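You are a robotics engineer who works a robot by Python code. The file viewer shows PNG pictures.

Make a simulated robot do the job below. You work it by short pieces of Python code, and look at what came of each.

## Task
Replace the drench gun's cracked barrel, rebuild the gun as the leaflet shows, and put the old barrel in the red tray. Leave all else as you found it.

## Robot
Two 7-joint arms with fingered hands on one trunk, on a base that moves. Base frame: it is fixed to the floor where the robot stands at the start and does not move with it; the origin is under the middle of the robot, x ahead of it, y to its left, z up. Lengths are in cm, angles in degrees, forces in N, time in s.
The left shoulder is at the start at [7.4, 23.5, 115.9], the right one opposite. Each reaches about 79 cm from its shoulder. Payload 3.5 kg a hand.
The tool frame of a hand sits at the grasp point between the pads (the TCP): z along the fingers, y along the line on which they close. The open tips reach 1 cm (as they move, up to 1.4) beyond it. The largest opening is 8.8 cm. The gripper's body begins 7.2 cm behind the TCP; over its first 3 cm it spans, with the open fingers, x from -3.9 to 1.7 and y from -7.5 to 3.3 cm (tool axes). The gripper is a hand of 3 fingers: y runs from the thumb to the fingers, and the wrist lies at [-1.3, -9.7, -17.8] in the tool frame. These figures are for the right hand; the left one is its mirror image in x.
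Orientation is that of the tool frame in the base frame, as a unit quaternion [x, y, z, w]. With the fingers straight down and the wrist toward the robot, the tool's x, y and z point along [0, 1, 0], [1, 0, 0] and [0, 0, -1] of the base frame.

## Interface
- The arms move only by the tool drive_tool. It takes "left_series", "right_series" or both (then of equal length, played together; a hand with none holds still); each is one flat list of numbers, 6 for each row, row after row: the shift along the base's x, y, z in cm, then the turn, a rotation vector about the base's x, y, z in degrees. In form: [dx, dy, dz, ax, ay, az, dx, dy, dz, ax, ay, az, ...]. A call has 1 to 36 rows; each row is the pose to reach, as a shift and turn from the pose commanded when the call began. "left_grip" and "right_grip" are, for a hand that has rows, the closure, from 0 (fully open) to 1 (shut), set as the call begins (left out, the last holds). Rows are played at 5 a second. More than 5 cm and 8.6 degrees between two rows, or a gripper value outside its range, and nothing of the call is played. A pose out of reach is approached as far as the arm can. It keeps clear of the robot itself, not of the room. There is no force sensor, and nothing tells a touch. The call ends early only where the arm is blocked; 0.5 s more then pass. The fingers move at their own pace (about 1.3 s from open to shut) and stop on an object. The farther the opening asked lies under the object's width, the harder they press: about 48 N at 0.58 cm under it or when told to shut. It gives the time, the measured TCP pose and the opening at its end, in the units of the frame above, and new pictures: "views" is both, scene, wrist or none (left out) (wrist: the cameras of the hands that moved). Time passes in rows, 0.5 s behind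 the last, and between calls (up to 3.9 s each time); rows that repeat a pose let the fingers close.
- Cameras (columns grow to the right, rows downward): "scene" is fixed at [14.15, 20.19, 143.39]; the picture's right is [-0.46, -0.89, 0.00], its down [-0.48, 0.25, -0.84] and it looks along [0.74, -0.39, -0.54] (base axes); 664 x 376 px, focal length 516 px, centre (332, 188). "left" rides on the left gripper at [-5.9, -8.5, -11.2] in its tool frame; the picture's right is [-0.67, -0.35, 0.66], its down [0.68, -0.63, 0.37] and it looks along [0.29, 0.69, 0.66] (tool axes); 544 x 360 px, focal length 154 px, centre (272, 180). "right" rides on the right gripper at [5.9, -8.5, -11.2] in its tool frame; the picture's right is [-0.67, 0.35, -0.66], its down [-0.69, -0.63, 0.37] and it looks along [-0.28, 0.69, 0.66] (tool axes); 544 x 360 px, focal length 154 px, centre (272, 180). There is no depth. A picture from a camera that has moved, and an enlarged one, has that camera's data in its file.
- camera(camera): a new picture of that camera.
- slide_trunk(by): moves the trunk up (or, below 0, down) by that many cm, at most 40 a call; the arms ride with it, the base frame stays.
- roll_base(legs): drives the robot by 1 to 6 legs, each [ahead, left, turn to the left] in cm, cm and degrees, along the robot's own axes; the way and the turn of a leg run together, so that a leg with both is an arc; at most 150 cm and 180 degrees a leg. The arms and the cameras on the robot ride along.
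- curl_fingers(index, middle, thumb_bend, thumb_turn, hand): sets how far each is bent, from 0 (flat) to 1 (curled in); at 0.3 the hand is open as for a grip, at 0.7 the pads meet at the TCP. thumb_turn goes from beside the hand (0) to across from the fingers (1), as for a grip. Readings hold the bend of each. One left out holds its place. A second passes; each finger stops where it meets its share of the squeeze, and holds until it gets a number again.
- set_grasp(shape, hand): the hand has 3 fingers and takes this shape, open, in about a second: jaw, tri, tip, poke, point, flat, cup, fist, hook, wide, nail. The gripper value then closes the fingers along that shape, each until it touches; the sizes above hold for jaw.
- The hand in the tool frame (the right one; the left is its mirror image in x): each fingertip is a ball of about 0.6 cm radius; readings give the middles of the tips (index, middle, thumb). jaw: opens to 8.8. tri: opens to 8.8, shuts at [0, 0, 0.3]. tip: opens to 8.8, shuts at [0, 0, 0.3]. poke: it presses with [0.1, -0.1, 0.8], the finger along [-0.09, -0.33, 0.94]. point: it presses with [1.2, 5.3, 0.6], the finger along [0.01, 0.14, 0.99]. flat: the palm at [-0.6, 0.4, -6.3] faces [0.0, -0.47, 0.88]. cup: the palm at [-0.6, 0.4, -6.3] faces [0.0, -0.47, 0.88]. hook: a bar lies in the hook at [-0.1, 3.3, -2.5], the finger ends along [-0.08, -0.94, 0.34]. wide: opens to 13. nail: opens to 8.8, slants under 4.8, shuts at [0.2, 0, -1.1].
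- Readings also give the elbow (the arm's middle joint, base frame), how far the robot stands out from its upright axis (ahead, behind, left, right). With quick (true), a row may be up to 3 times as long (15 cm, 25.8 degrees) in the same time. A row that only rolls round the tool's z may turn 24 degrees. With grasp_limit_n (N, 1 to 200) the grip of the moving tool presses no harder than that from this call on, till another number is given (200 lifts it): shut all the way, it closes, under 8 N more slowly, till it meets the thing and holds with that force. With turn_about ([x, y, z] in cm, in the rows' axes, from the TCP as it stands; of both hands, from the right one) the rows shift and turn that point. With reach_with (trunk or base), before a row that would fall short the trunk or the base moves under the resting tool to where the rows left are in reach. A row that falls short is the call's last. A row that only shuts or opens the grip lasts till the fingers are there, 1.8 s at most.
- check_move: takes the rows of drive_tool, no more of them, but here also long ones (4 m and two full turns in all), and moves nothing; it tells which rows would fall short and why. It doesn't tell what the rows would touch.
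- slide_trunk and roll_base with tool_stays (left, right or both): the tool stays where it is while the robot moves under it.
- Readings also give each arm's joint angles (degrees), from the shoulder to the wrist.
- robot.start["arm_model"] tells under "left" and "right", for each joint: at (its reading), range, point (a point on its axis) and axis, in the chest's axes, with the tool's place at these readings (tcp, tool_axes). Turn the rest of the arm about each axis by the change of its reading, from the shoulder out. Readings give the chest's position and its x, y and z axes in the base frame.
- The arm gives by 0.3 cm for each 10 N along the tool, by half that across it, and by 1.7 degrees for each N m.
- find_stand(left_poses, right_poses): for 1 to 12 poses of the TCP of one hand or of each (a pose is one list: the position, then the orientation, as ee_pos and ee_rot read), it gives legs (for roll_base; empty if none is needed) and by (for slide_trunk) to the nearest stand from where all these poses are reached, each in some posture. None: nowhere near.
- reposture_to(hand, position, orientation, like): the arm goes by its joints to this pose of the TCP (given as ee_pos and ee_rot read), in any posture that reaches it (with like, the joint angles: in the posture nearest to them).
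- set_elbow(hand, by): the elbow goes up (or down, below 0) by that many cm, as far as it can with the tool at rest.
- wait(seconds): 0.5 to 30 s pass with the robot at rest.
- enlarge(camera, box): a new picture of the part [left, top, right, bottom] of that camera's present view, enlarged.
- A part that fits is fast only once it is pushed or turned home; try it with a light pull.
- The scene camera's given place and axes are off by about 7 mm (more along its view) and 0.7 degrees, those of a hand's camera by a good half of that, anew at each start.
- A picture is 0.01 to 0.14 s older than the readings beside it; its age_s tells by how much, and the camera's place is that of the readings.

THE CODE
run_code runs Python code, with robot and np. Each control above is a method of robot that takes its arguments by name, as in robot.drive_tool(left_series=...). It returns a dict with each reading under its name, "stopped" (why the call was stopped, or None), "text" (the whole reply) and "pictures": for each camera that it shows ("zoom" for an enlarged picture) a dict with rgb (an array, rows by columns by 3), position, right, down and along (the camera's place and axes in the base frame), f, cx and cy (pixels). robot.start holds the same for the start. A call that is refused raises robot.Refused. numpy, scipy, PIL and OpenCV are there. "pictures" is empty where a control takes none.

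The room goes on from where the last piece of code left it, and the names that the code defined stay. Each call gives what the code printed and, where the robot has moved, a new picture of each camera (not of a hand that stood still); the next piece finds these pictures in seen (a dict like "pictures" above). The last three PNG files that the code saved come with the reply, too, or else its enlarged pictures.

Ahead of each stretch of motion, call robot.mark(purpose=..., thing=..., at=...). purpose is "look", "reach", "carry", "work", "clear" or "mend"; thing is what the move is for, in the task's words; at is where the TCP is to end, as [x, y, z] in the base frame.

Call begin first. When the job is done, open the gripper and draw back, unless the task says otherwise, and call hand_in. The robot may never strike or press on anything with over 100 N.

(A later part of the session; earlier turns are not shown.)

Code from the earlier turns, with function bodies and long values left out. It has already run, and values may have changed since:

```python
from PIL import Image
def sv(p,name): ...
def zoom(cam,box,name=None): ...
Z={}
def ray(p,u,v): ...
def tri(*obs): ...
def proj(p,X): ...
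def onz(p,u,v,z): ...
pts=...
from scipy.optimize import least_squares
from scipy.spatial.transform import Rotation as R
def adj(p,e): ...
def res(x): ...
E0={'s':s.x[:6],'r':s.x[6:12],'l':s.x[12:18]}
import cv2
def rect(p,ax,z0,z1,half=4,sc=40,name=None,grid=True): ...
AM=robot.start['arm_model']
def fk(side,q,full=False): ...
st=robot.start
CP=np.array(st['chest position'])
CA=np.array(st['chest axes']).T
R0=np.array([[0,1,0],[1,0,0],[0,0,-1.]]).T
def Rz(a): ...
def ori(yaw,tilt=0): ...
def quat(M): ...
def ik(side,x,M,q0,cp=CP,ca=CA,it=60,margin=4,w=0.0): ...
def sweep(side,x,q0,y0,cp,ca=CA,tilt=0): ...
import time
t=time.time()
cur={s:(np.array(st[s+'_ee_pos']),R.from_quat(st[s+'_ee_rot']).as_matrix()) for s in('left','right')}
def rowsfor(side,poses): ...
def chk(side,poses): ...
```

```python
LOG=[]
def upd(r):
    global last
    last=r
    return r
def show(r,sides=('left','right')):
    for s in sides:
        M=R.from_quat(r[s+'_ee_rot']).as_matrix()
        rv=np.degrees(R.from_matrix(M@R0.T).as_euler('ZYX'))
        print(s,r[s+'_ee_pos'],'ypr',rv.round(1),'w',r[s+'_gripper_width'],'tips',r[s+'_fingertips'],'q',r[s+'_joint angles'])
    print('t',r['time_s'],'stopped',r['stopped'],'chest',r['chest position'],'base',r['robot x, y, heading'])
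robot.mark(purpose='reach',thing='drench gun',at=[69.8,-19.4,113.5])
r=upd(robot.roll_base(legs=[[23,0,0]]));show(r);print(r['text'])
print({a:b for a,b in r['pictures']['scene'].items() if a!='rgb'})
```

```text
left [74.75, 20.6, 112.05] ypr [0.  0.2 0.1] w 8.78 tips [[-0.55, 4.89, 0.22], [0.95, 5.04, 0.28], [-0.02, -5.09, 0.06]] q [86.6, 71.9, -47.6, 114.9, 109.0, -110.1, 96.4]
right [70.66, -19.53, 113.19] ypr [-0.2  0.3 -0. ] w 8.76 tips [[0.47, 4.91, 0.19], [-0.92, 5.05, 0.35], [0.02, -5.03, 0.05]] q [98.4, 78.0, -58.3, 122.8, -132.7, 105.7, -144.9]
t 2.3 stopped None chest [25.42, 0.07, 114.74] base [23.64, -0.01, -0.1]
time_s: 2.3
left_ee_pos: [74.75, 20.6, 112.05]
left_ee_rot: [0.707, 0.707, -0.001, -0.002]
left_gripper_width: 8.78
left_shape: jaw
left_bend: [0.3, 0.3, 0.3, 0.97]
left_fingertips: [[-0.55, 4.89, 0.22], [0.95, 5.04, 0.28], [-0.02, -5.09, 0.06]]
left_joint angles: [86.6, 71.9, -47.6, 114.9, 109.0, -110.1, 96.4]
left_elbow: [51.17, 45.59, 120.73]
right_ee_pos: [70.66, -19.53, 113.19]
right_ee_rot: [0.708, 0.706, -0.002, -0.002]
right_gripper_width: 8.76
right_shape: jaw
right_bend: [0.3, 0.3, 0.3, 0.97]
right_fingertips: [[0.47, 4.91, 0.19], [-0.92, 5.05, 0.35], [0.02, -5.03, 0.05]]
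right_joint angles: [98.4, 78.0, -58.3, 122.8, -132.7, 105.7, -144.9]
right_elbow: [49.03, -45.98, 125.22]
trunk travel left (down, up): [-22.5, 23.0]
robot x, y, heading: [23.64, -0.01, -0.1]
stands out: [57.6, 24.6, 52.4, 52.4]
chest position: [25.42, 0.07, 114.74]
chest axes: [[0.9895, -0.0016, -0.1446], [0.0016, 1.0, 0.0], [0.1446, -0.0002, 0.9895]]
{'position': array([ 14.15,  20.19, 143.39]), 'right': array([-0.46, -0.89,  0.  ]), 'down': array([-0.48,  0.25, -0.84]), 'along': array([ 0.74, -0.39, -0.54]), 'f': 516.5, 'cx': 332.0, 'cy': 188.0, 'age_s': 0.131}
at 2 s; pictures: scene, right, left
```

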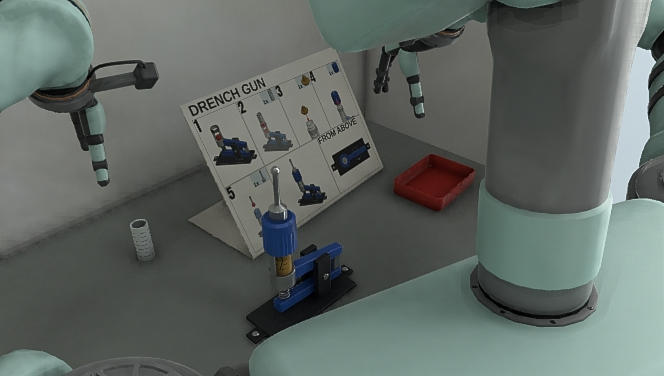

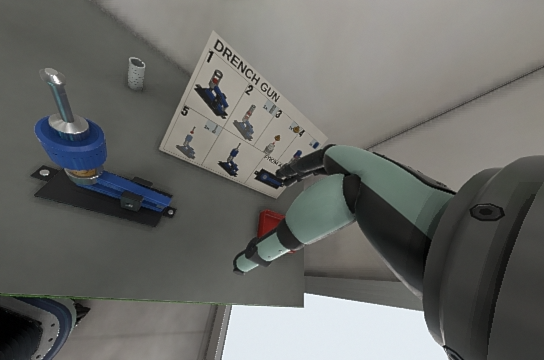

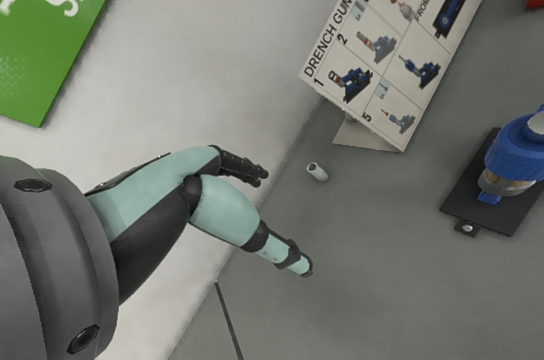

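```python
Z['r5']=zoom('right',[20,60,130,200],'a.png')
Z['r6']=zoom('right',[95,165,195,235],'b.png')
Z['l5']=zoom('left',[435,100,544,245],'c.png')
```

```text
at 2 s; pictures: a.png, b.png, c.png
```

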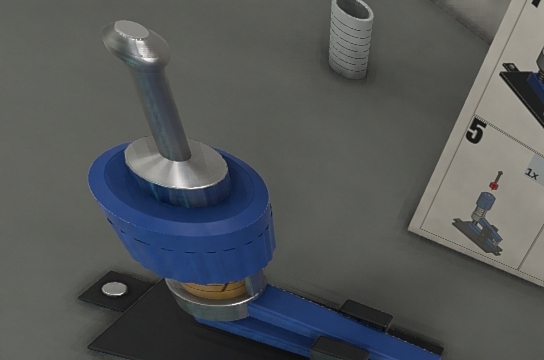

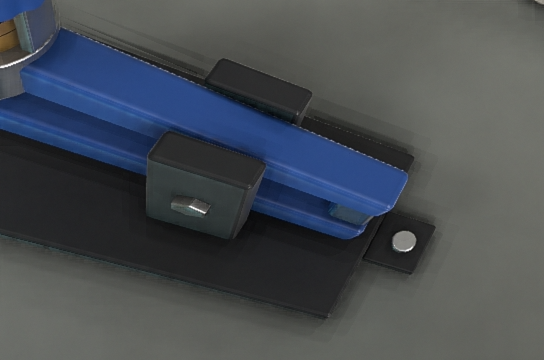

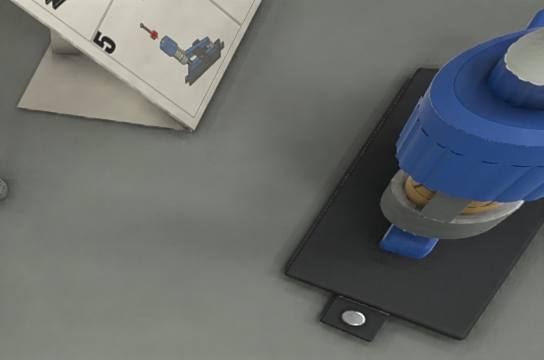

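```python
Z['r7']=zoom('right',[95,45,185,105],'a.png')
Z['l7']=zoom('left',[275,140,365,200],'b.png')
Z['s7']=zoom('scene',[90,210,200,272],'c.png')
```

```text
at 2 s; pictures: a.png, b.png, c.png
```

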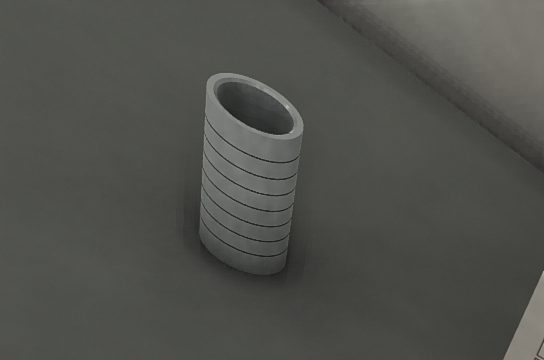

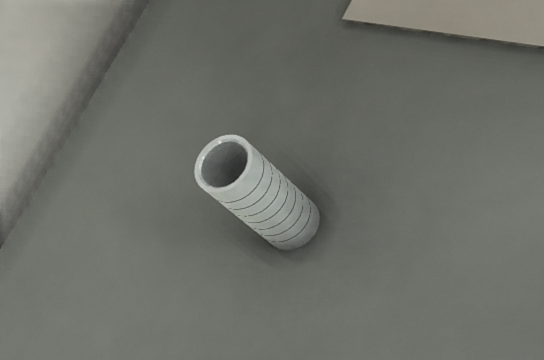

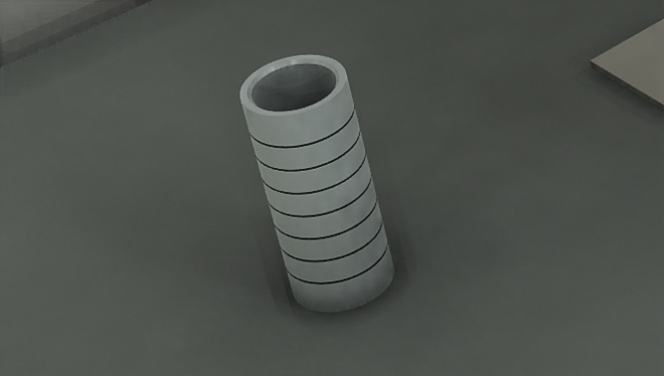

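```python
def adj(p,e):
    q=dict(p);C=np.array([p['right'],p['down'],p['along']]).T
    C2=C@R.from_rotvec(np.radians(e[3:6])).as_matrix()
    q['position']=np.array(p['position'])+C@e[:3]
    q['right'],q['down'],q['along']=C2.T
    return q
pts['ball']+=[('r5',136,46)]
pts['boltL']+=[('r5',114,289),('l5',353,317)]
pts['boltR']+=[('r6',404,241)]
pts['cFL']+=[('r5',88,347),('l5',465,338)]
pts['cBL']+=[('l5',285,272)]
pts['cFR']+=[('r6',328,317)]
pts['nb']+=[('r7',254.5,106),('l7',223.5,163.5),('s7',294,85)]
pts['leafB']=[('s7',590,61),('l7',342,18),('l3',370,60),('l5',17,107)]
def bundle(verbose=True):
    global E0,PW
    names=list(pts)
    X0=np.array([tri(*[(Z[a],u,w) for a,u,w in pts[k]])[0] for k in names])
    keyof=lambda a:(a[0],)+tuple(np.round(Z[a]['position'],2))
    poses=sorted({keyof(a) for k in names for a,_,_ in pts[k] if a[0]!='s'})
    n=18+6*len(poses)
    def res(x):
        E={'s':x[:6],'r':x[6:12],'l':x[12:18]};D=x[18:n].reshape(-1,6);X=x[n:].reshape(-1,3);out=[];cache={}
        for i,k in enumerate(names):
            for a,u,w in pts[k]:
                if a not in cache: cache[a]=adj(Z[a],E[a[0]]+(D[poses.index(keyof(a))] if a[0]!='s' else 0))
                out+=list((proj(cache[a],X[i])-[u,w])/1.3)
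        out+=list(x[:3]/[0.35,0.35,0.7])+list(x[3:6]/0.42)+list(x[6:9]/0.25)+list(x[9:12]/0.25)+list(x[12:15]/0.25)+list(x[15:18]/0.25)
        out+=list((D/[0.04,0.04,0.04,0.1,0.1,0.1]).ravel())
        P=dict(zip(names,X))
        out+=[(P['boltL'][2]-P['boltR'][2])/0.03,(P['cFL'][2]-P['cFR'][2])/0.05,(P['cFL'][2]-P['cBL'][2])/0.05]
        return np.array(out)
    s=least_squares(res,np.r_[np.zeros(n),X0.ravel()],loss='soft_l1')
    E0={'s':s.x[:6],'r':s.x[6:12],'l':s.x[12:18]};PW=dict(zip(names,s.x[n:].reshape(-1,3)))
    sd=np.sqrt(np.diag(np.linalg.inv(s.jac.T@s.jac)))
    if verbose:
        print(s.cost);print(s.x[:18].reshape(3,6));print(s.x[18:n].reshape(-1,6))
        for i,k in enumerate(names): print(k,PW[k],sd[n+3*i:n+3*i+3])
bundle()
```

```text
12.612943560471248
[[ 0.1   0.23 -0.45  0.01 -0.28 -0.09]
 [ 0.25  0.1   0.15 -0.21  0.11  0.03]
 [-0.29  0.14  0.03  0.33  0.05  0.43]]
[[ 0.   -0.01 -0.    0.09  0.06 -0.03]
 [-0.01  0.02  0.   -0.04 -0.05  0.07]
 [ 0.01  0.    0.01 -0.07  0.08 -0.  ]
 [-0.    0.   -0.    0.03 -0.05  0.01]]
ball [ 69.87  -0.13 107.79] [0.24 0.24 0.24]
boltL [67.78  5.77 81.25] [0.25 0.27 0.3 ]
boltR [ 74.4  -13.62  81.25] [0.27 0.29 0.3 ]
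hex [69.73 -7.56 85.77] [0.27 0.27 0.3 ]
cFL [64.47  3.21 81.15] [0.25 0.27 0.29]
cFR [ 70.29 -13.63  81.14] [0.26 0.28 0.3 ]
cBL [71.88  5.79 81.14] [0.27 0.27 0.3 ]
nb [95.22 17.05 87.98] [0.34 0.3  0.34]
leafB [102.61   7.5   80.75] [0.51 0.32 0.48]
at 2 s; pictures: none, as the robot has not moved
```

```python
from scipy.interpolate import PchipInterpolator
def meas(side,r=None):
    r=r or last
    return np.array(r[side+'_ee_pos'],float),R.from_quat(r[side+'_ee_rot']).as_matrix()
def ypr(M): return np.degrees(R.from_matrix(M@R0.T).as_euler('ZYX'))
# commanded state: x,y,z,yaw,pitch,roll
CMD={s:np.r_[meas(s)[0],ypr(meas(s)[1])] for s in('left','right')}
def M_of(c): return R.from_euler('ZYX',c[3:6],degrees=True).as_matrix()@R0
def full(w): return np.r_[np.array(w,float),np.zeros(6-len(w))]
def path(side,wps,v=3.5,w=7.5,n=None,ease=True,hold=0,roll=None):
    P=np.array([CMD[side]]+[full(x) for x in wps])
    d=np.diff(P,axis=0)
    seg=np.maximum(np.linalg.norm(d[:,:3],axis=1)/v,np.linalg.norm(d[:,3:],axis=1)/w)+1e-6
    T=np.r_[0,np.cumsum(seg)]
    f=PchipInterpolator(T,P) if len(P)>2 else (lambda t:P[0]+np.outer(t/T[-1],d[0]))
    tt=np.linspace(0,T[-1],400);Q=f(tt);dq=np.diff(Q,axis=0)
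    L=np.r_[0,np.cumsum(np.maximum(np.linalg.norm(dq[:,:3],axis=1)/v,np.linalg.norm(dq[:,3:],axis=1)/w)+1e-9)]
    N=max(1,int(np.ceil(L[-1]+(1.0 if ease else 0)-1e-3)))
    if n: N=max(N,n)
    sp=np.ones(N)
    if ease and N>=3: sp[0]=sp[-1]=0.5
    s=np.cumsum(sp)/sp.sum()*L[-1]
    out=list(f(np.interp(s,L,tt)));out[-1]=P[-1]
    return out+[P[-1]]*hold
def torows(side,poses):
    c=CMD[side];M0=M_of(c);rows=[];prev=np.zeros(3)
    for p in poses:
        rv=np.degrees(R.from_matrix(M_of(p)@M0.T).as_rotvec());a=np.linalg.norm(rv)
        if a>1e-6:
            alt=rv*(a-360)/a
            if np.linalg.norm(alt-prev)<np.linalg.norm(rv-prev): rv=alt
        prev=rv;rows+=list(p[:3]-c[:3])+list(rv)
    return [round(float(x),3) for x in rows]
def check(**kw):
    a={s+'_series':torows(s,p) for s,p in kw.items()}
    t=robot.check_move(**a)['text'];print([l for l in t.split('\n') if 'fingertips' not in l]);return 'short' not in t
def drive(left=None,right=None,quiet=False,**kw):
    a={};ps={'left':left,'right':right};N=max(len(p) for p in ps.values() if p is not None)
    for s,p in ps.items():
        if p is not None:
            p=list(p)+[p[-1]]*(N-len(p));ps[s]=p;a[s+'_series']=torows(s,p)
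    r=upd(robot.drive_tool(**a,**kw))
    for s,p in ps.items():
        if p is not None:
            CMD[s]=np.array(p[-1],float)
            x,M=meas(s);e=x-CMD[s][:3];er=np.degrees(R.from_matrix(M@M_of(CMD[s]).T).as_rotvec())
            if not quiet: print(s,'cmd',CMD[s],'err',e,er.round(1),'w',r[s+'_gripper_width'],'tips',r[s+'_fingertips'],'q',r[s+'_joint angles'])
    if r['stopped'] or not quiet: print('t',r['time_s'],'stopped',r['stopped'])
    extra=[l for l in r['text'].split('\n') if not any(l.startswith(k) for k in('time_s','left_','right_','trunk travel','robot x','stands out','chest'))]
    if extra: print(extra)
    return r
pr=path('right',[[69.85,-0.1,111.5,-90]]);pl=path('left',[[79,29,106,-70]],n=len(pr))
print(len(pr),len(pl))
if check(left=pl,right=pr):
    robot.mark(purpose='reach',thing='nozzle',at=[69.85,-0.1,111.5])
    drive(left=pl,right=pr,right_grip=0.45)
```

```text
13 13
['every row is in reach']
left cmd [ 79.  29. 106. -70.   0.   0.] err [-0.25 -0.02  0.21] [-0.2  0.2  0.4] w 8.78 tips [[-0.55, 4.89, 0.22], [0.95, 5.04, 0.28], [-0.02, -5.09, 0.06]] q [66.0, 65.0, -26.7, 80.4, 137.3, -107.2, -6.9]
right cmd [ 69.85  -0.1  111.5  -90.     0.     0.  ] err [-0.31  0.22  0.48] [-0.2  0.3  0.3] w 4.84 tips [[0.47, 2.98, 0.41], [-0.91, 3.05, 0.27], [-0.02, -3.04, 0.32]] q [135.7, 20.4, -102.8, 71.3, -118.3, 146.3, -83.7]
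t 6.2 stopped None
["left joints allow a turn about the tool's z of: [30.0, -140.0]", "right joints allow a turn about the tool's z of: [210.0, -140.0]"]
at 6 s; pictures: scene, right, left
```

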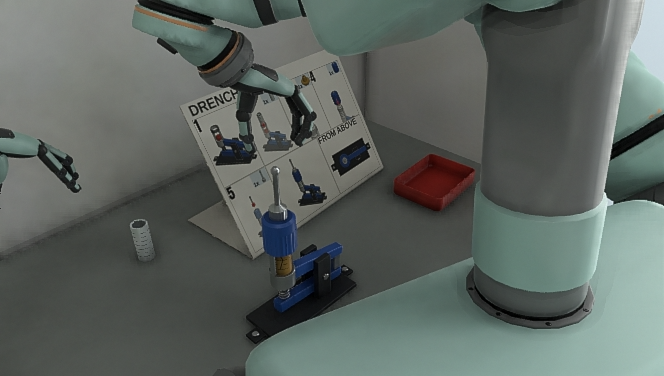

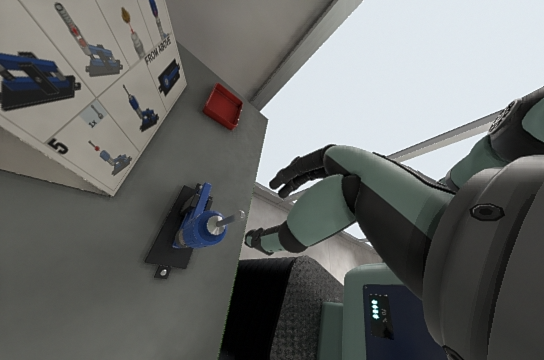

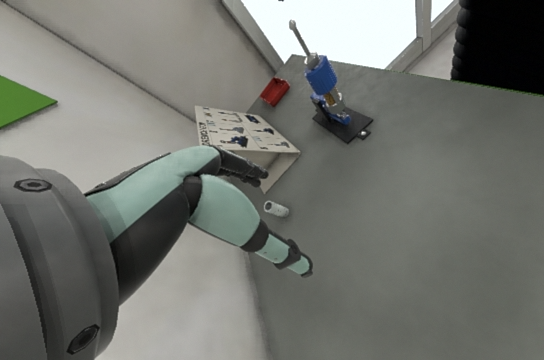

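```python
r=robot.camera(camera='right');print(r.keys());print(r['text'])
Z['r8']=zoom('right',[135,175,285,285],'a.png')
Z['l8']=zoom('left',[265,10,400,150],'b.png')
Z['s8']=zoom('scene',[220,85,340,190],'c.png')
print(Z['r8']['position'],seen['right']['position'],last['right_ee_pos'])
```

```text
dict_keys(['stopped', 'text', 'taken', 'pictures'])
taken
[ 75.43   8.6  123.13] [ 75.43   8.6  123.13] [69.54, 0.12, 111.98]
at 6 s; pictures: a.png, b.png, c.png
```

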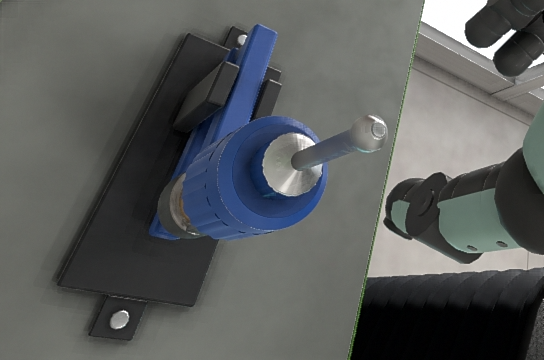

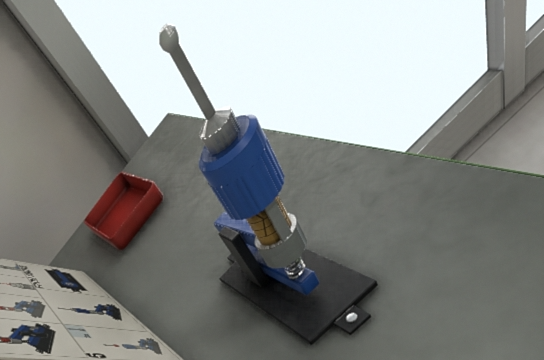

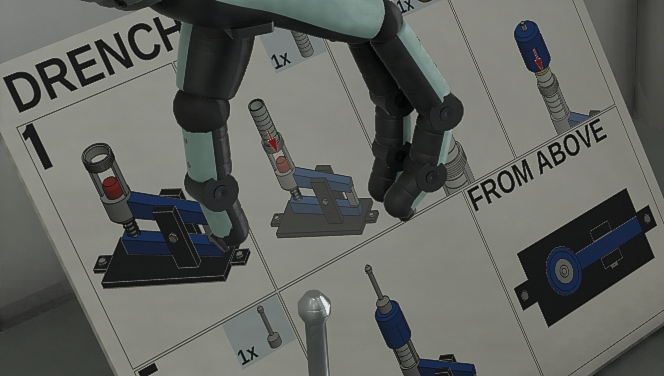

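```python
pts['ball']+=[('r8',369,134),('l8',169,39)]
pts['boltL']+=[('r8',119,320),('l8',351,317)]
pts['cFL']+=[('r8',194,305),('l8',377,282)]
pts['cBL']+=[('r8',57,285),('l8',312,340)]
bundle()
def tipsw(side,r=None):
    r=r or last;x,M=meas(side,r);return x+np.array(r[side+'_fingertips'])@M.T
def overlay(p,cam,X=(),rad=0.6,circles=(),up=2,name=None):
    q=adj(p,E0[cam]);im=cv2.resize(p['rgb'],None,fx=up,fy=up,interpolation=cv2.INTER_CUBIC)
    for x in X:
        d=x-q['position'];d/=np.linalg.norm(d);a=np.cross(d,[0.1,0.2,1]);a/=np.linalg.norm(a);b=np.cross(d,a)
        t=np.linspace(0,2*np.pi,40)[:,None];c=(proj(q,x+rad*(np.cos(t)*a+np.sin(t)*b))+0.5)*up-0.5
        cv2.polylines(im,[np.round(c*16).astype(np.int32)],True,(255,255,0),1,cv2.LINE_AA,4)
    for cx,cy,cz,rr in circles:
        t=np.linspace(0,2*np.pi,60);c=(proj(q,np.c_[cx+rr*np.cos(t),cy+rr*np.sin(t),cz+0*t])+0.5)*up-0.5
        for u in c: cv2.circle(im,tuple(np.round(u*16).astype(int).tolist()),12,(255,60,255),-1,cv2.LINE_AA,4)
    if name: Image.fromarray(im).save(name)
    return im
b=PW['ball']
cs=[(b[0],b[1],b[2]-6.0,1.28),(b[0],b[1],b[2]-7.4,2.0),(b[0],b[1],b[2]-7.8,2.4)]
overlay(Z['s8'],'s',list(tipsw('right'))+[b],name='a.png');overlay(Z['r8'],'r',list(tipsw('right'))+[b],circles=cs,name='b.png');
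```

```text
17.25084297281746
[[-0.    0.19 -0.3   0.05 -0.36  0.  ]
 [ 0.14 -0.11  0.18 -0.13  0.3   0.05]
 [-0.37  0.03  0.17  0.34 -0.06  0.49]]
[[-0.   -0.01 -0.    0.08  0.02 -0.04]
 [-0.01  0.02  0.01 -0.04 -0.1   0.07]
 [ 0.01 -0.   -0.    0.01  0.04  0.02]
 [ 0.01  0.01  0.01 -0.11  0.06 -0.  ]
 [-0.   -0.   -0.02  0.04 -0.04  0.01]
 [-0.   -0.01  0.01  0.02  0.02  0.  ]]
ball [ 70.    -0.01 107.87] [0.07 0.06 0.23]
boltL [68.06  5.9  81.27] [0.09 0.09 0.28]
boltR [ 74.67 -13.48  81.27] [0.1  0.09 0.28]
hex [69.98 -7.43 85.81] [0.12 0.08 0.28]
cFL [64.74  3.34 81.17] [0.09 0.09 0.27]
cFR [ 70.55 -13.49  81.16] [0.09 0.09 0.28]
cBL [72.15  5.94 81.16] [0.09 0.09 0.28]
nb [95.44 17.17 88.08] [0.19 0.12 0.31]
leafB [102.81   7.65  80.88] [0.38 0.13 0.45]
at 6 s; pictures: a.png, b.png
```

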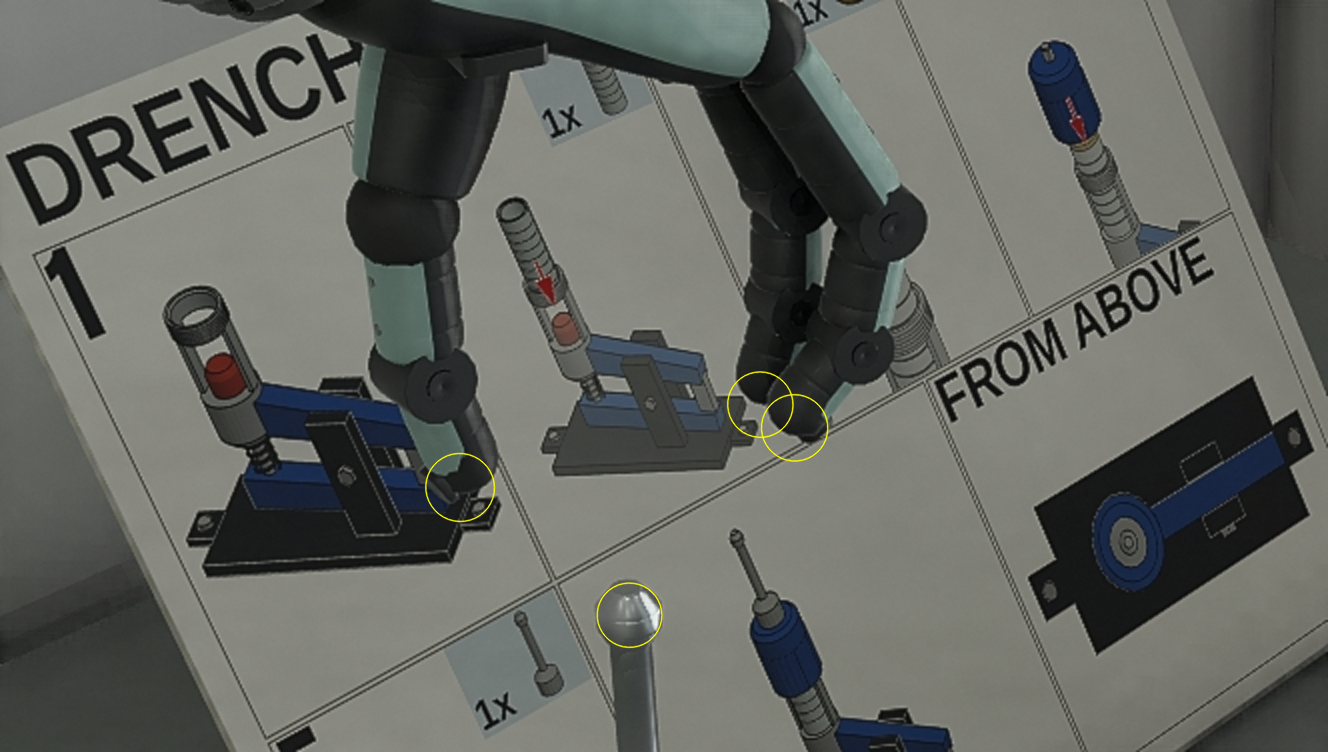

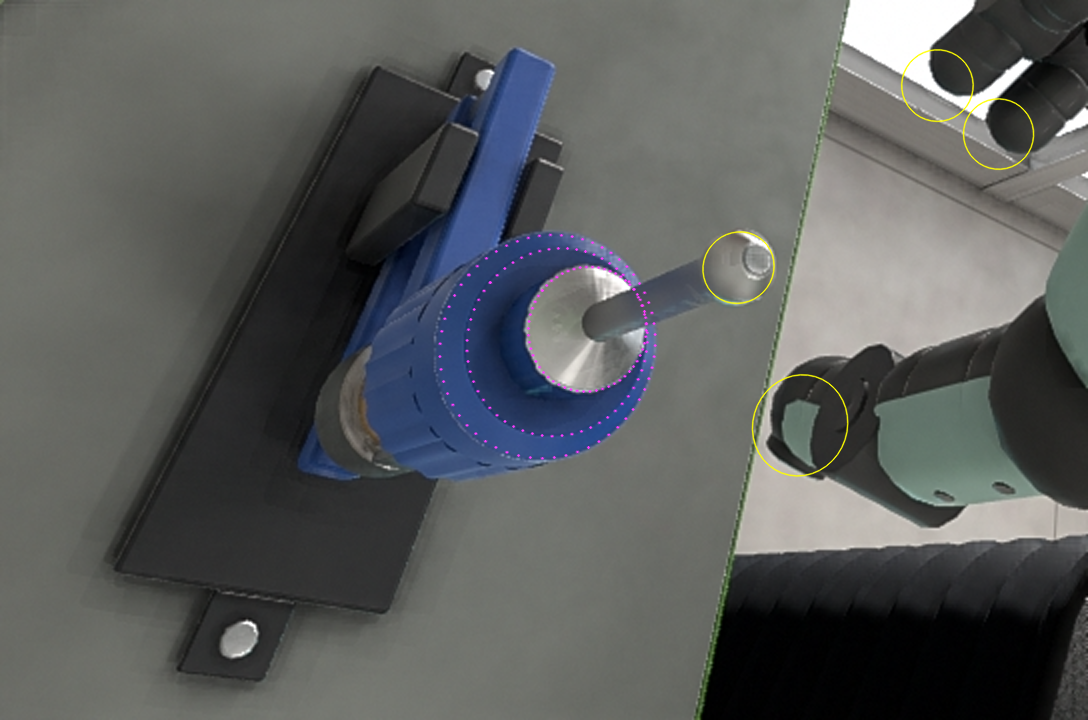

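```python
def sync(side):
    x,M=meas(side);a=ypr(M);a[0]+=360*np.round((CMD[side][3]-a[0])/360)
    CMD[side]=np.r_[x,a]
sync('left');sync('right')
AX=np.array([70.0,-0.01])
def at(xy,z,yaw,off=(-0.2,0.05),pitch=0,roll=0):
    c=np.array([0,0,0,yaw,pitch,roll],float);c[:3]=np.r_[xy,z]-M_of(c)@np.r_[off,0];return c
pr=path('right',[at(AX,109.5,-90),at(AX,103.9,-90)],v=2.0)
robot.mark(purpose='reach',thing='nozzle',at=pr[-1][:3].round(1).tolist())
drive(right=pr,right_grip=0.72)
Z['r9']=zoom('right',[200,160,320,270],'a.png');Z['s9']=zoom('scene',[230,150,330,235],'b.png');Z['l9']=zoom('left',[265,5,355,95],'c.png')
```

```text
right cmd [ 70.2    0.04 103.9  -90.     0.     0.  ] err [ 0.06 -0.23 -0.23] [-0.1 -0.5 -0.2] w 2.41 tips [[0.51, 1.76, 0.32], [-0.89, 1.82, 0.24], [-0.06, -1.83, 0.31]] q [124.8, 19.2, -99.4, 75.9, -120.7, 138.3, -69.5]
t 7.9 stopped None
["right joints allow a turn about the tool's z of: [220.0, -150.0]"]
at 8 s; pictures: scene, right, a.png, b.png, c.png
```

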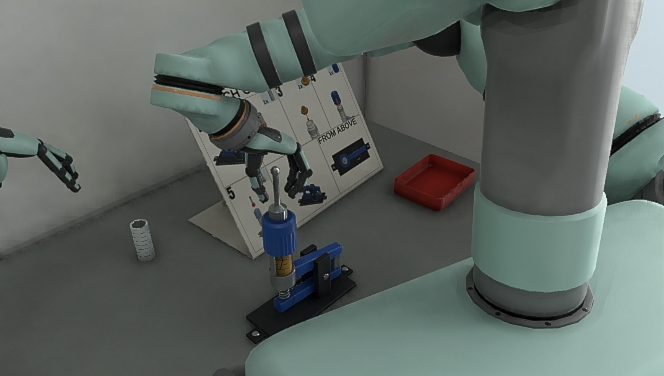

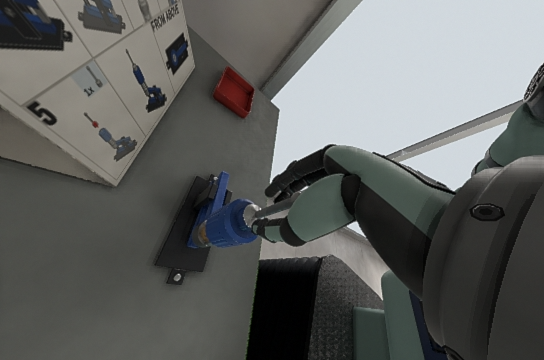

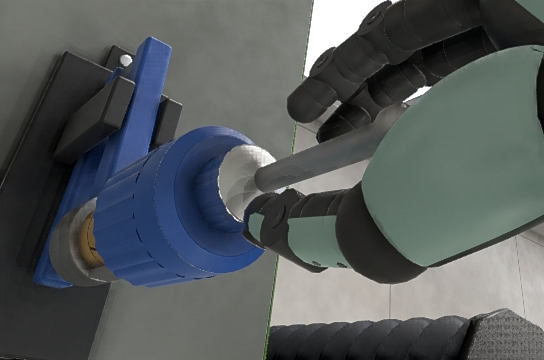

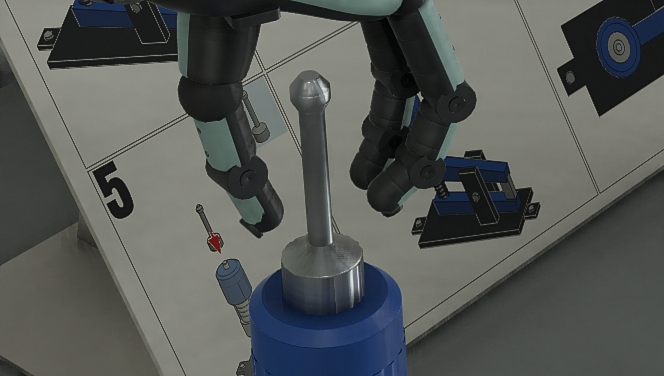

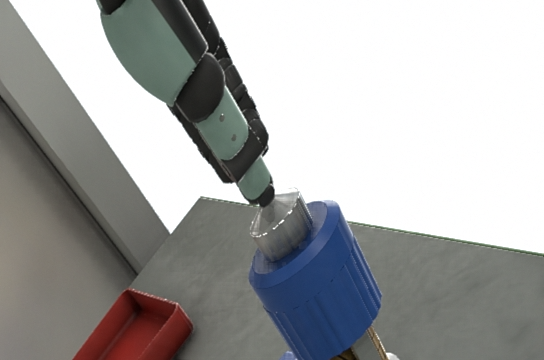

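```python
MOUNT={}
for s_ in('left','right'):
    p=robot.start['pictures'][s_];x,M=meas(s_,robot.start)
    MOUNT[s_]=(M.T@(np.array(p['position'])-x),M.T@np.array([p['right'],p['down'],p['along']]).T)
    print(MOUNT[s_])
def tcp_from(p,side):
    C=np.array([p['right'],p['down'],p['along']]).T;M=C@MOUNT[side][1].T;M=R.from_matrix(M).as_matrix()
    return np.array(p['position'])-M@MOUNT[side][0],M
for k in('r8','r9'):
    x,M=tcp_from(Z[k],'right');print(k,x,ypr(M))
x,M=tcp_from(seen['right'],'right');print(x,ypr(M));print(meas('right')[0],ypr(meas('right')[1]))
for k in('l8','l9'):
    x,M=tcp_from(Z[k],'left');print(k,x,ypr(M))
print(meas('left')[0],ypr(meas('left')[1]))
overlay(Z['s9'],'s',list(tipsw('right'))+[b],name='a.png');overlay(Z['l9'],'l',list(tipsw('right'))+[b],circles=cs,name='b.png');
```

```text
(array([ -5.87,  -8.48, -11.03]), array([[-0.67,  0.68,  0.29],
       [-0.35, -0.63,  0.7 ],
       [ 0.66,  0.37,  0.66]]))
(array([  5.85,  -8.67, -11.21]), array([[-0.67, -0.68, -0.28],
       [ 0.35, -0.63,  0.69],
       [-0.65,  0.37,  0.66]]))
r8 [ 69.56  -0.13 111.98] [-89.68  -0.17  -0.33]
r9 [ 70.02  -0.35 103.79] [-90.26  -0.02   0.25]
[ 70.02  -0.35 103.79] [-90.26  -0.02   0.25]
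[ 70.26  -0.19 103.67] [-90.23  -0.11   0.46]
l8 [ 78.81  29.03 106.33] [-69.79  -0.02  -0.15]
l9 [ 78.81  29.07 106.33] [-69.8   -0.04  -0.16]
[ 78.75  29.01 106.21] [-69.61  -0.05  -0.36]
at 8 s; pictures: a.png, b.png
```

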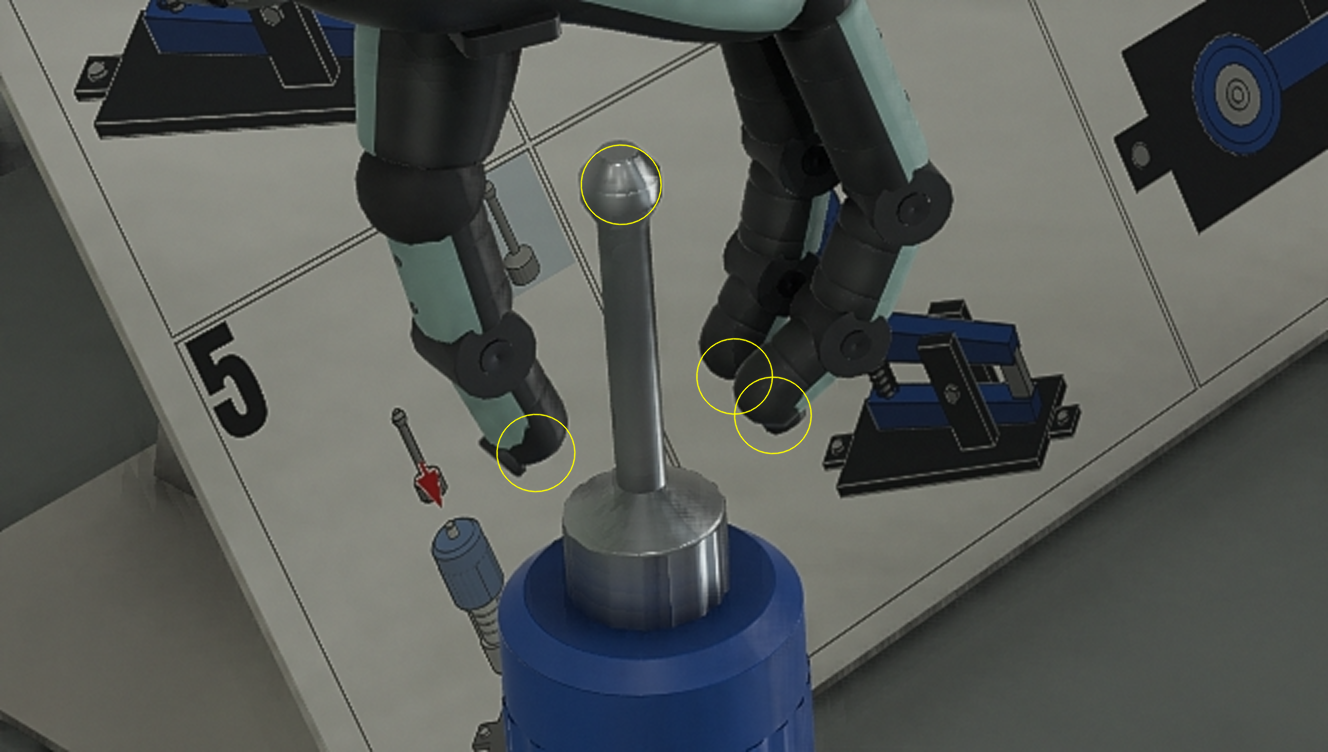

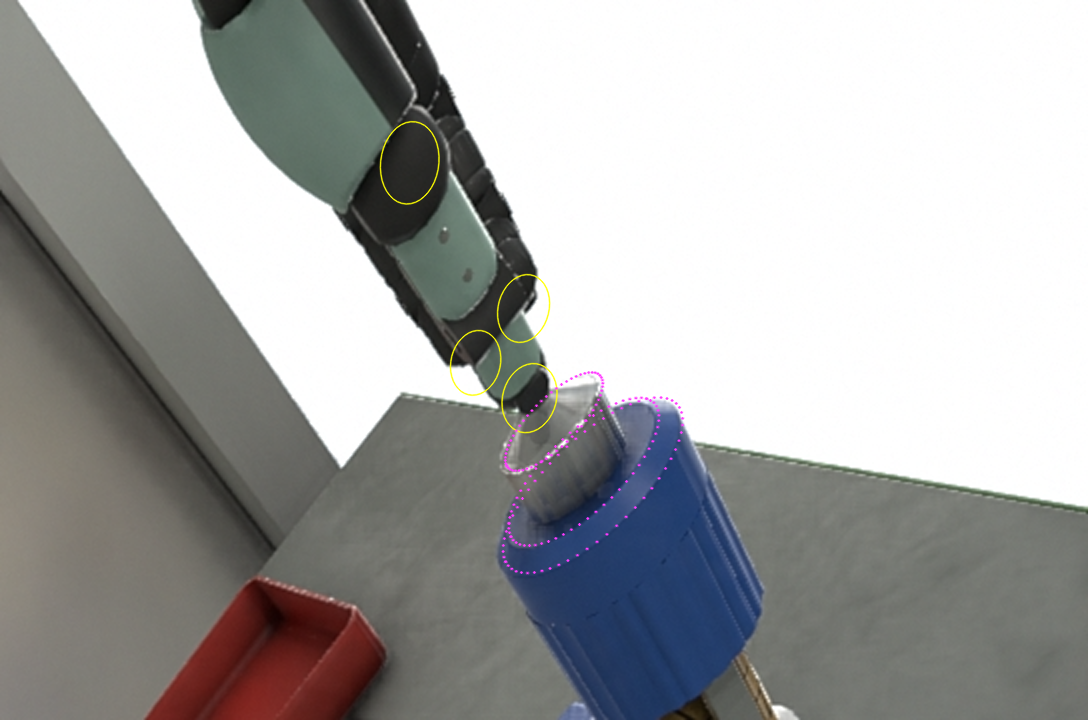

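```python
GB=[245,165,315,240]
Z['sA']=zoom('scene',GB)
c=CMD['right'].copy();c[1]+=0.1
robot.mark(purpose='reach',thing='nozzle',at=c[:3].round(1).tolist())
drive(right=[c],right_grip=1.0)
Z['sB']=zoom('scene',GB,'a.png');Z['rB']=zoom('right',[200,160,320,270],'b.png')
```

```text
right cmd [ 70.2    0.14 103.9  -90.     0.     0.  ] err [ 0.02 -0.18 -0.04] [-0.1 -0.5 -0.2] w 1.37 tips [[0.47, 1.33, 0.38], [-0.94, 1.29, 0.33], [0.0, -1.29, 0.26]] q [124.7, 19.0, -99.5, 75.6, -120.7, 138.3, -69.6]
t 8.5 stopped None
["right joints allow a turn about the tool's z of: [220.0, -150.0]"]
at 9 s; pictures: scene, right, a.png, b.png
```

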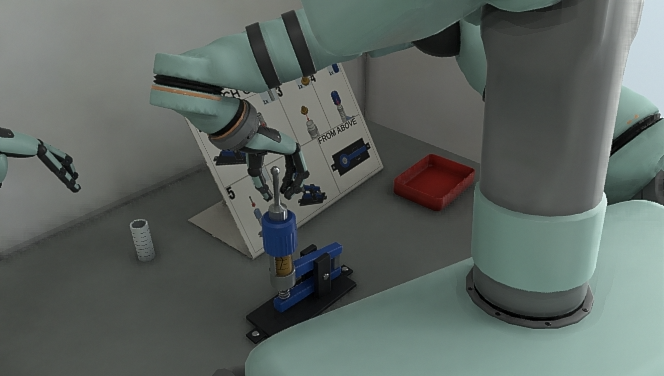

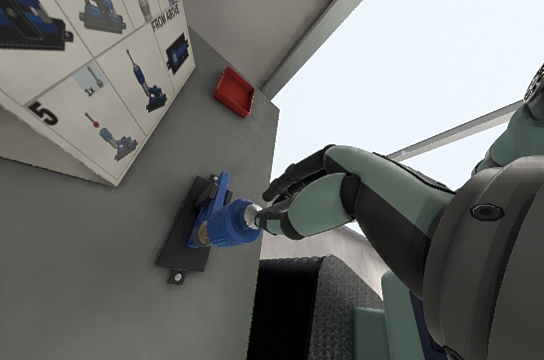

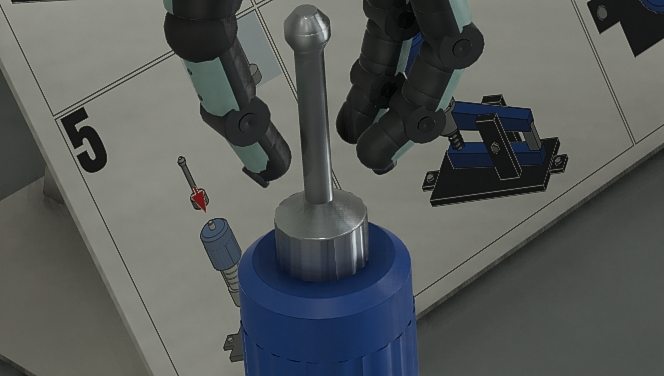

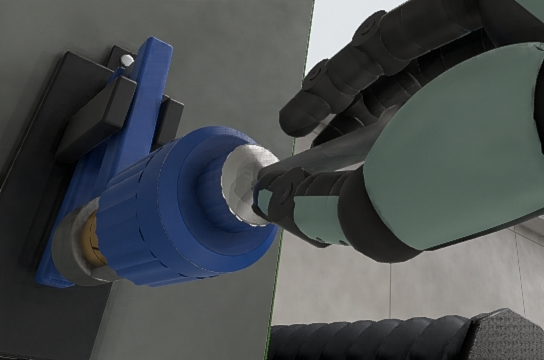

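```python
Z['sB']=zoom('scene',GB,'a.png');Z['rB']=zoom('right',[200,160,320,270],'b.png')
```

```text
at 9 s; pictures: a.png, b.png
```

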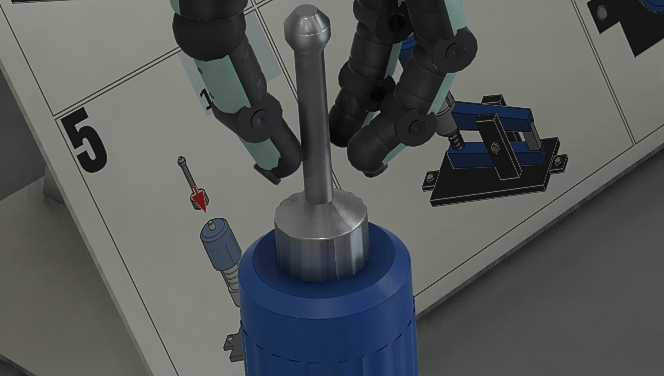

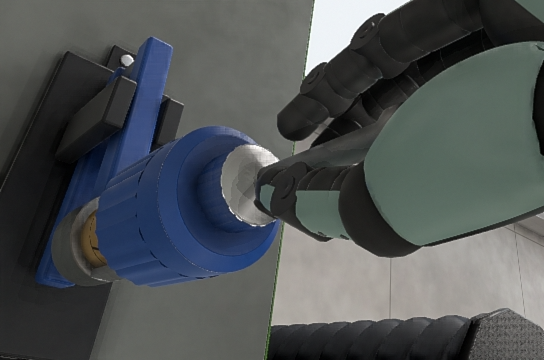

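```python
drive(right=[CMD['right']],right_grip=1.0)
Z['sB']=zoom('scene',GB,'a.png');Z['rB']=zoom('right',[200,160,320,270],'b.png')
```

```text
right cmd [ 70.2    0.14 103.9  -90.     0.     0.  ] err [ 0.22 -0.16 -0.19] [-0.1 -0.3 -0.2] w 0.06 tips [[0.41, -0.36, 0.01], [-0.93, 0.63, 0.26], [-0.03, -0.55, 0.16]] q [124.8, 18.8, -99.6, 75.4, -120.7, 138.4, -69.8]
t 9.4 stopped None
["right joints allow a turn about the tool's z of: [220.0, -150.0]"]
at 9 s; pictures: scene, right, a.png, b.png
```

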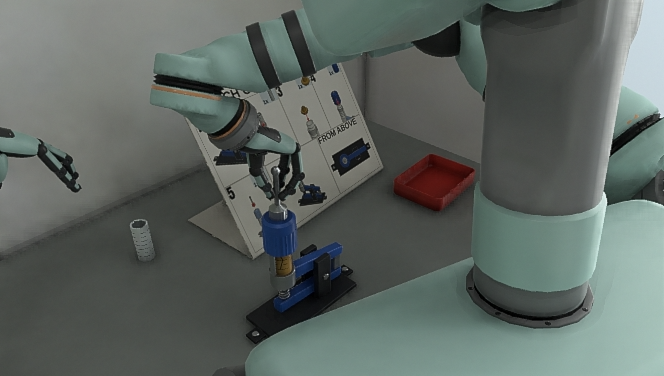

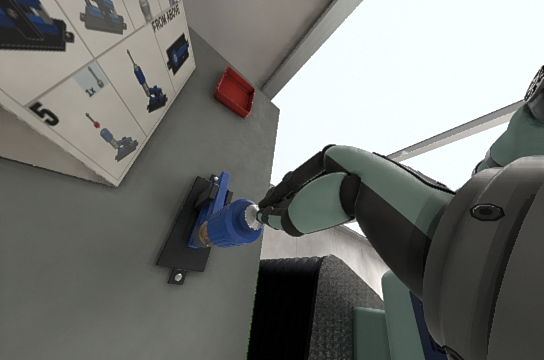

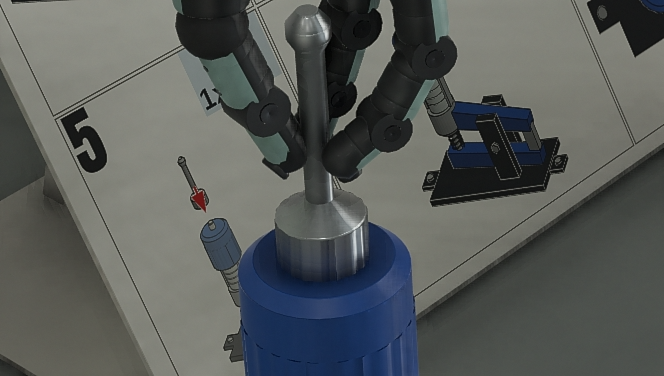

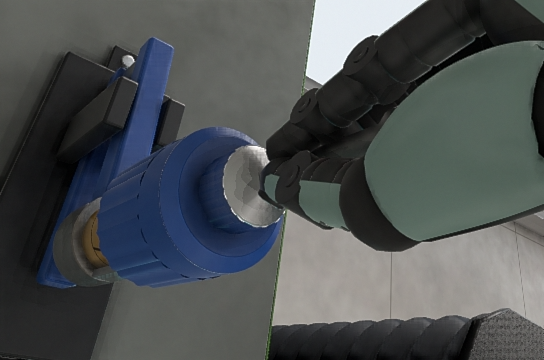

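```python
OFF=(-0.42,0.1)
def turn(xy,z0,z1,y0,y1,off,step=12,ease=True):
    n=int(np.ceil(abs(y1-y0)/step))+(1 if ease else 0);sp=np.ones(n)
    if ease and n>=3: sp[0]=sp[-1]=0.5
    s=np.cumsum(sp)/sp.sum()
    return [at(xy,z0+(z1-z0)*t,y0+(y1-y0)*t,off) for t in s]
pr=turn(AX,103.9,104.25,-90,-50,OFF,step=8)
robot.mark(purpose='work',thing='nozzle',at=pr[-1][:3].round(1).tolist())
drive(right=pr)
Z['sC']=zoom('scene',GB,'a.png');Z['rC']=zoom('right',[200,160,320,270],'b.png');Z['lC']=zoom('left',[265,5,355,95],'c.png')
```

```text
right cmd [ 70.26   0.34 104.25 -50.     0.     0.  ] err [-0.37  0.22 -0.45] [ 0.4  0.  -0.5] w 0.0 tips [[0.51, -0.48, 0.08], [-0.88, -0.6, -0.27], [0.16, -0.23, 0.0]] q [125.0, 27.4, -95.6, 95.9, -128.0, 120.1, -81.7]
t 11.0 stopped None
["right joints allow a turn about the tool's z of: [260.0, -110.0]"]
at 11 s; pictures: scene, right, a.png, b.png, c.png
```

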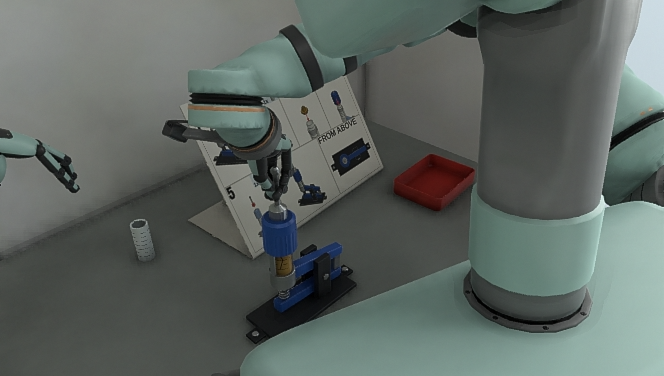

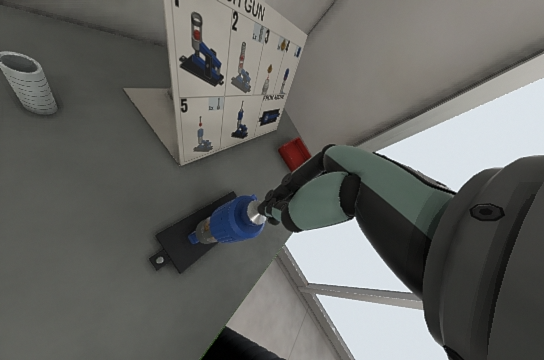

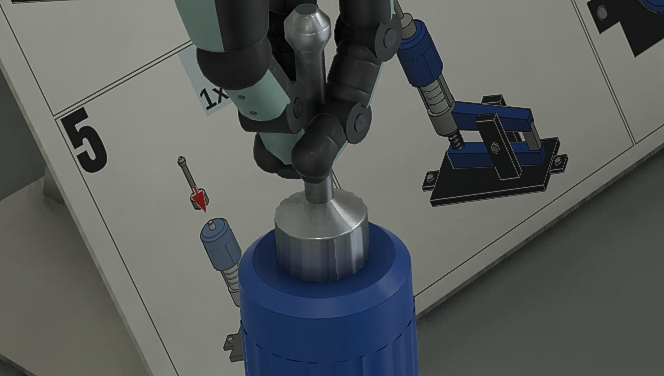

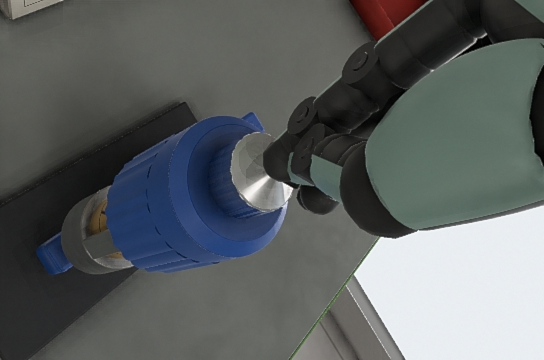

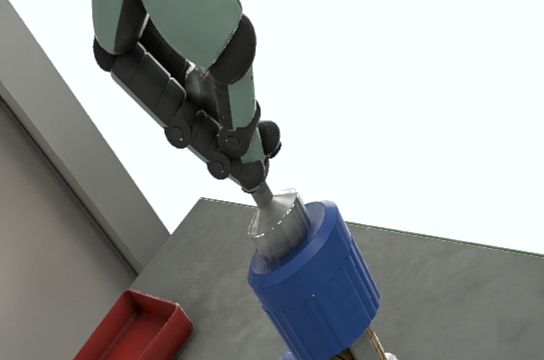

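```python
def crop(p,box,up=4): 
    return cv2.resize(p['rgb'][box[1]:box[3],box[0]:box[2]],None,fx=up,fy=up,interpolation=cv2.INTER_CUBIC)
Image.fromarray(np.hstack([crop(Z[k],[260,170,385,300],3) for k in('sA','sB','sC')])).save('a.png')
zoom('scene',[215,105,325,200],'b.png');zoom('left',[255,0,335,60],'c.png')
```

```text
at 11 s; pictures: a.png, b.png, c.png
```

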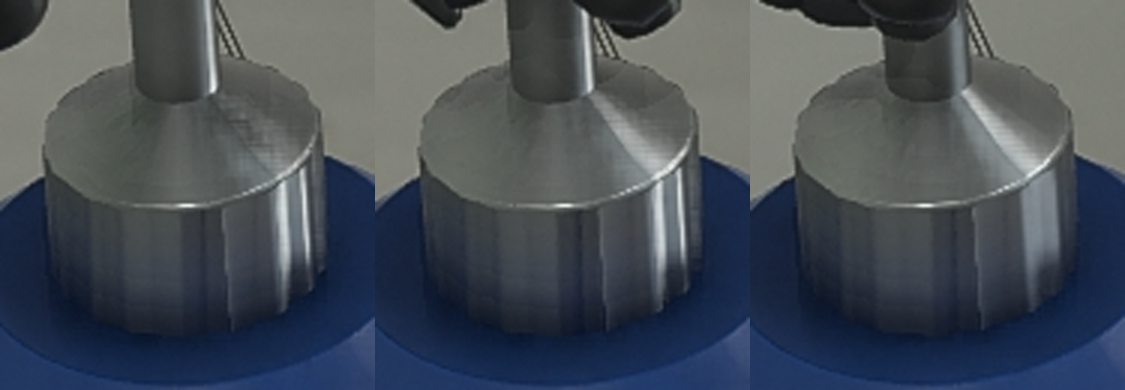

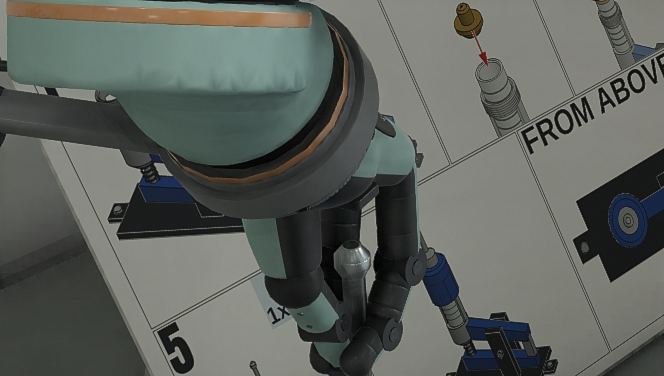

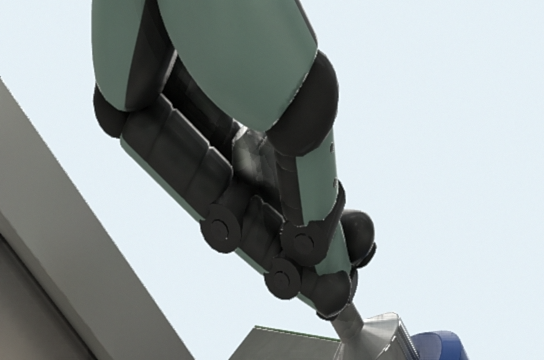

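```python
print('leaflet top left',tri((adj(robot.start['pictures']['scene'],E0['s']),180,105),(adj(robot.start['pictures']['right'],E0['r']),261,36)))
print('leaflet top right',tri((adj(robot.start['pictures']['scene'],E0['s']),334,46),(adj(robot.start['pictures']['right'],E0['r']),329,111)))
OFF=(-0.17,0.03)
pr=[at(AX,103.9,-50,(-0.3,0.1))]*3+turn(AX,103.9,101.75,-50,-130,OFF,step=8)
if check(right=pr):
    robot.mark(purpose='mend',thing='nozzle',at=pr[-1][:3].round(1).tolist())
    drive(right=pr,right_grip=0.55)
Z['sD']=zoom('scene',[230,140,330,240],'a.png');Z['rD']=zoom('right',[200,160,320,270],'b.png');Z['lD']=zoom('left',[265,5,355,95],'c.png')
```

```text
leaflet top left (array([ 99.71,   5.72, 106.92]), [0.05, 0.05])
leaflet top right (array([107.44, -28.24, 109.48]), [0.65, 0.65])
['every row is in reach']
right cmd [  70.15   -0.1   101.75 -130.      0.      0.  ] err [ 0.09 -0.11 -0.06] [-0.1 -0.3 -0.3] w 3.99 tips [[0.51, 2.55, 0.25], [-0.91, 2.56, 0.34], [0.03, -2.67, 0.24]] q [117.9, 15.5, -99.6, 58.9, -113.4, 149.0, -49.0]
t 14.2 stopped None
["right joints allow a turn about the tool's z of: [180.0, -190.0]"]
at 14 s; pictures: scene, right, a.png, b.png, c.png
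```

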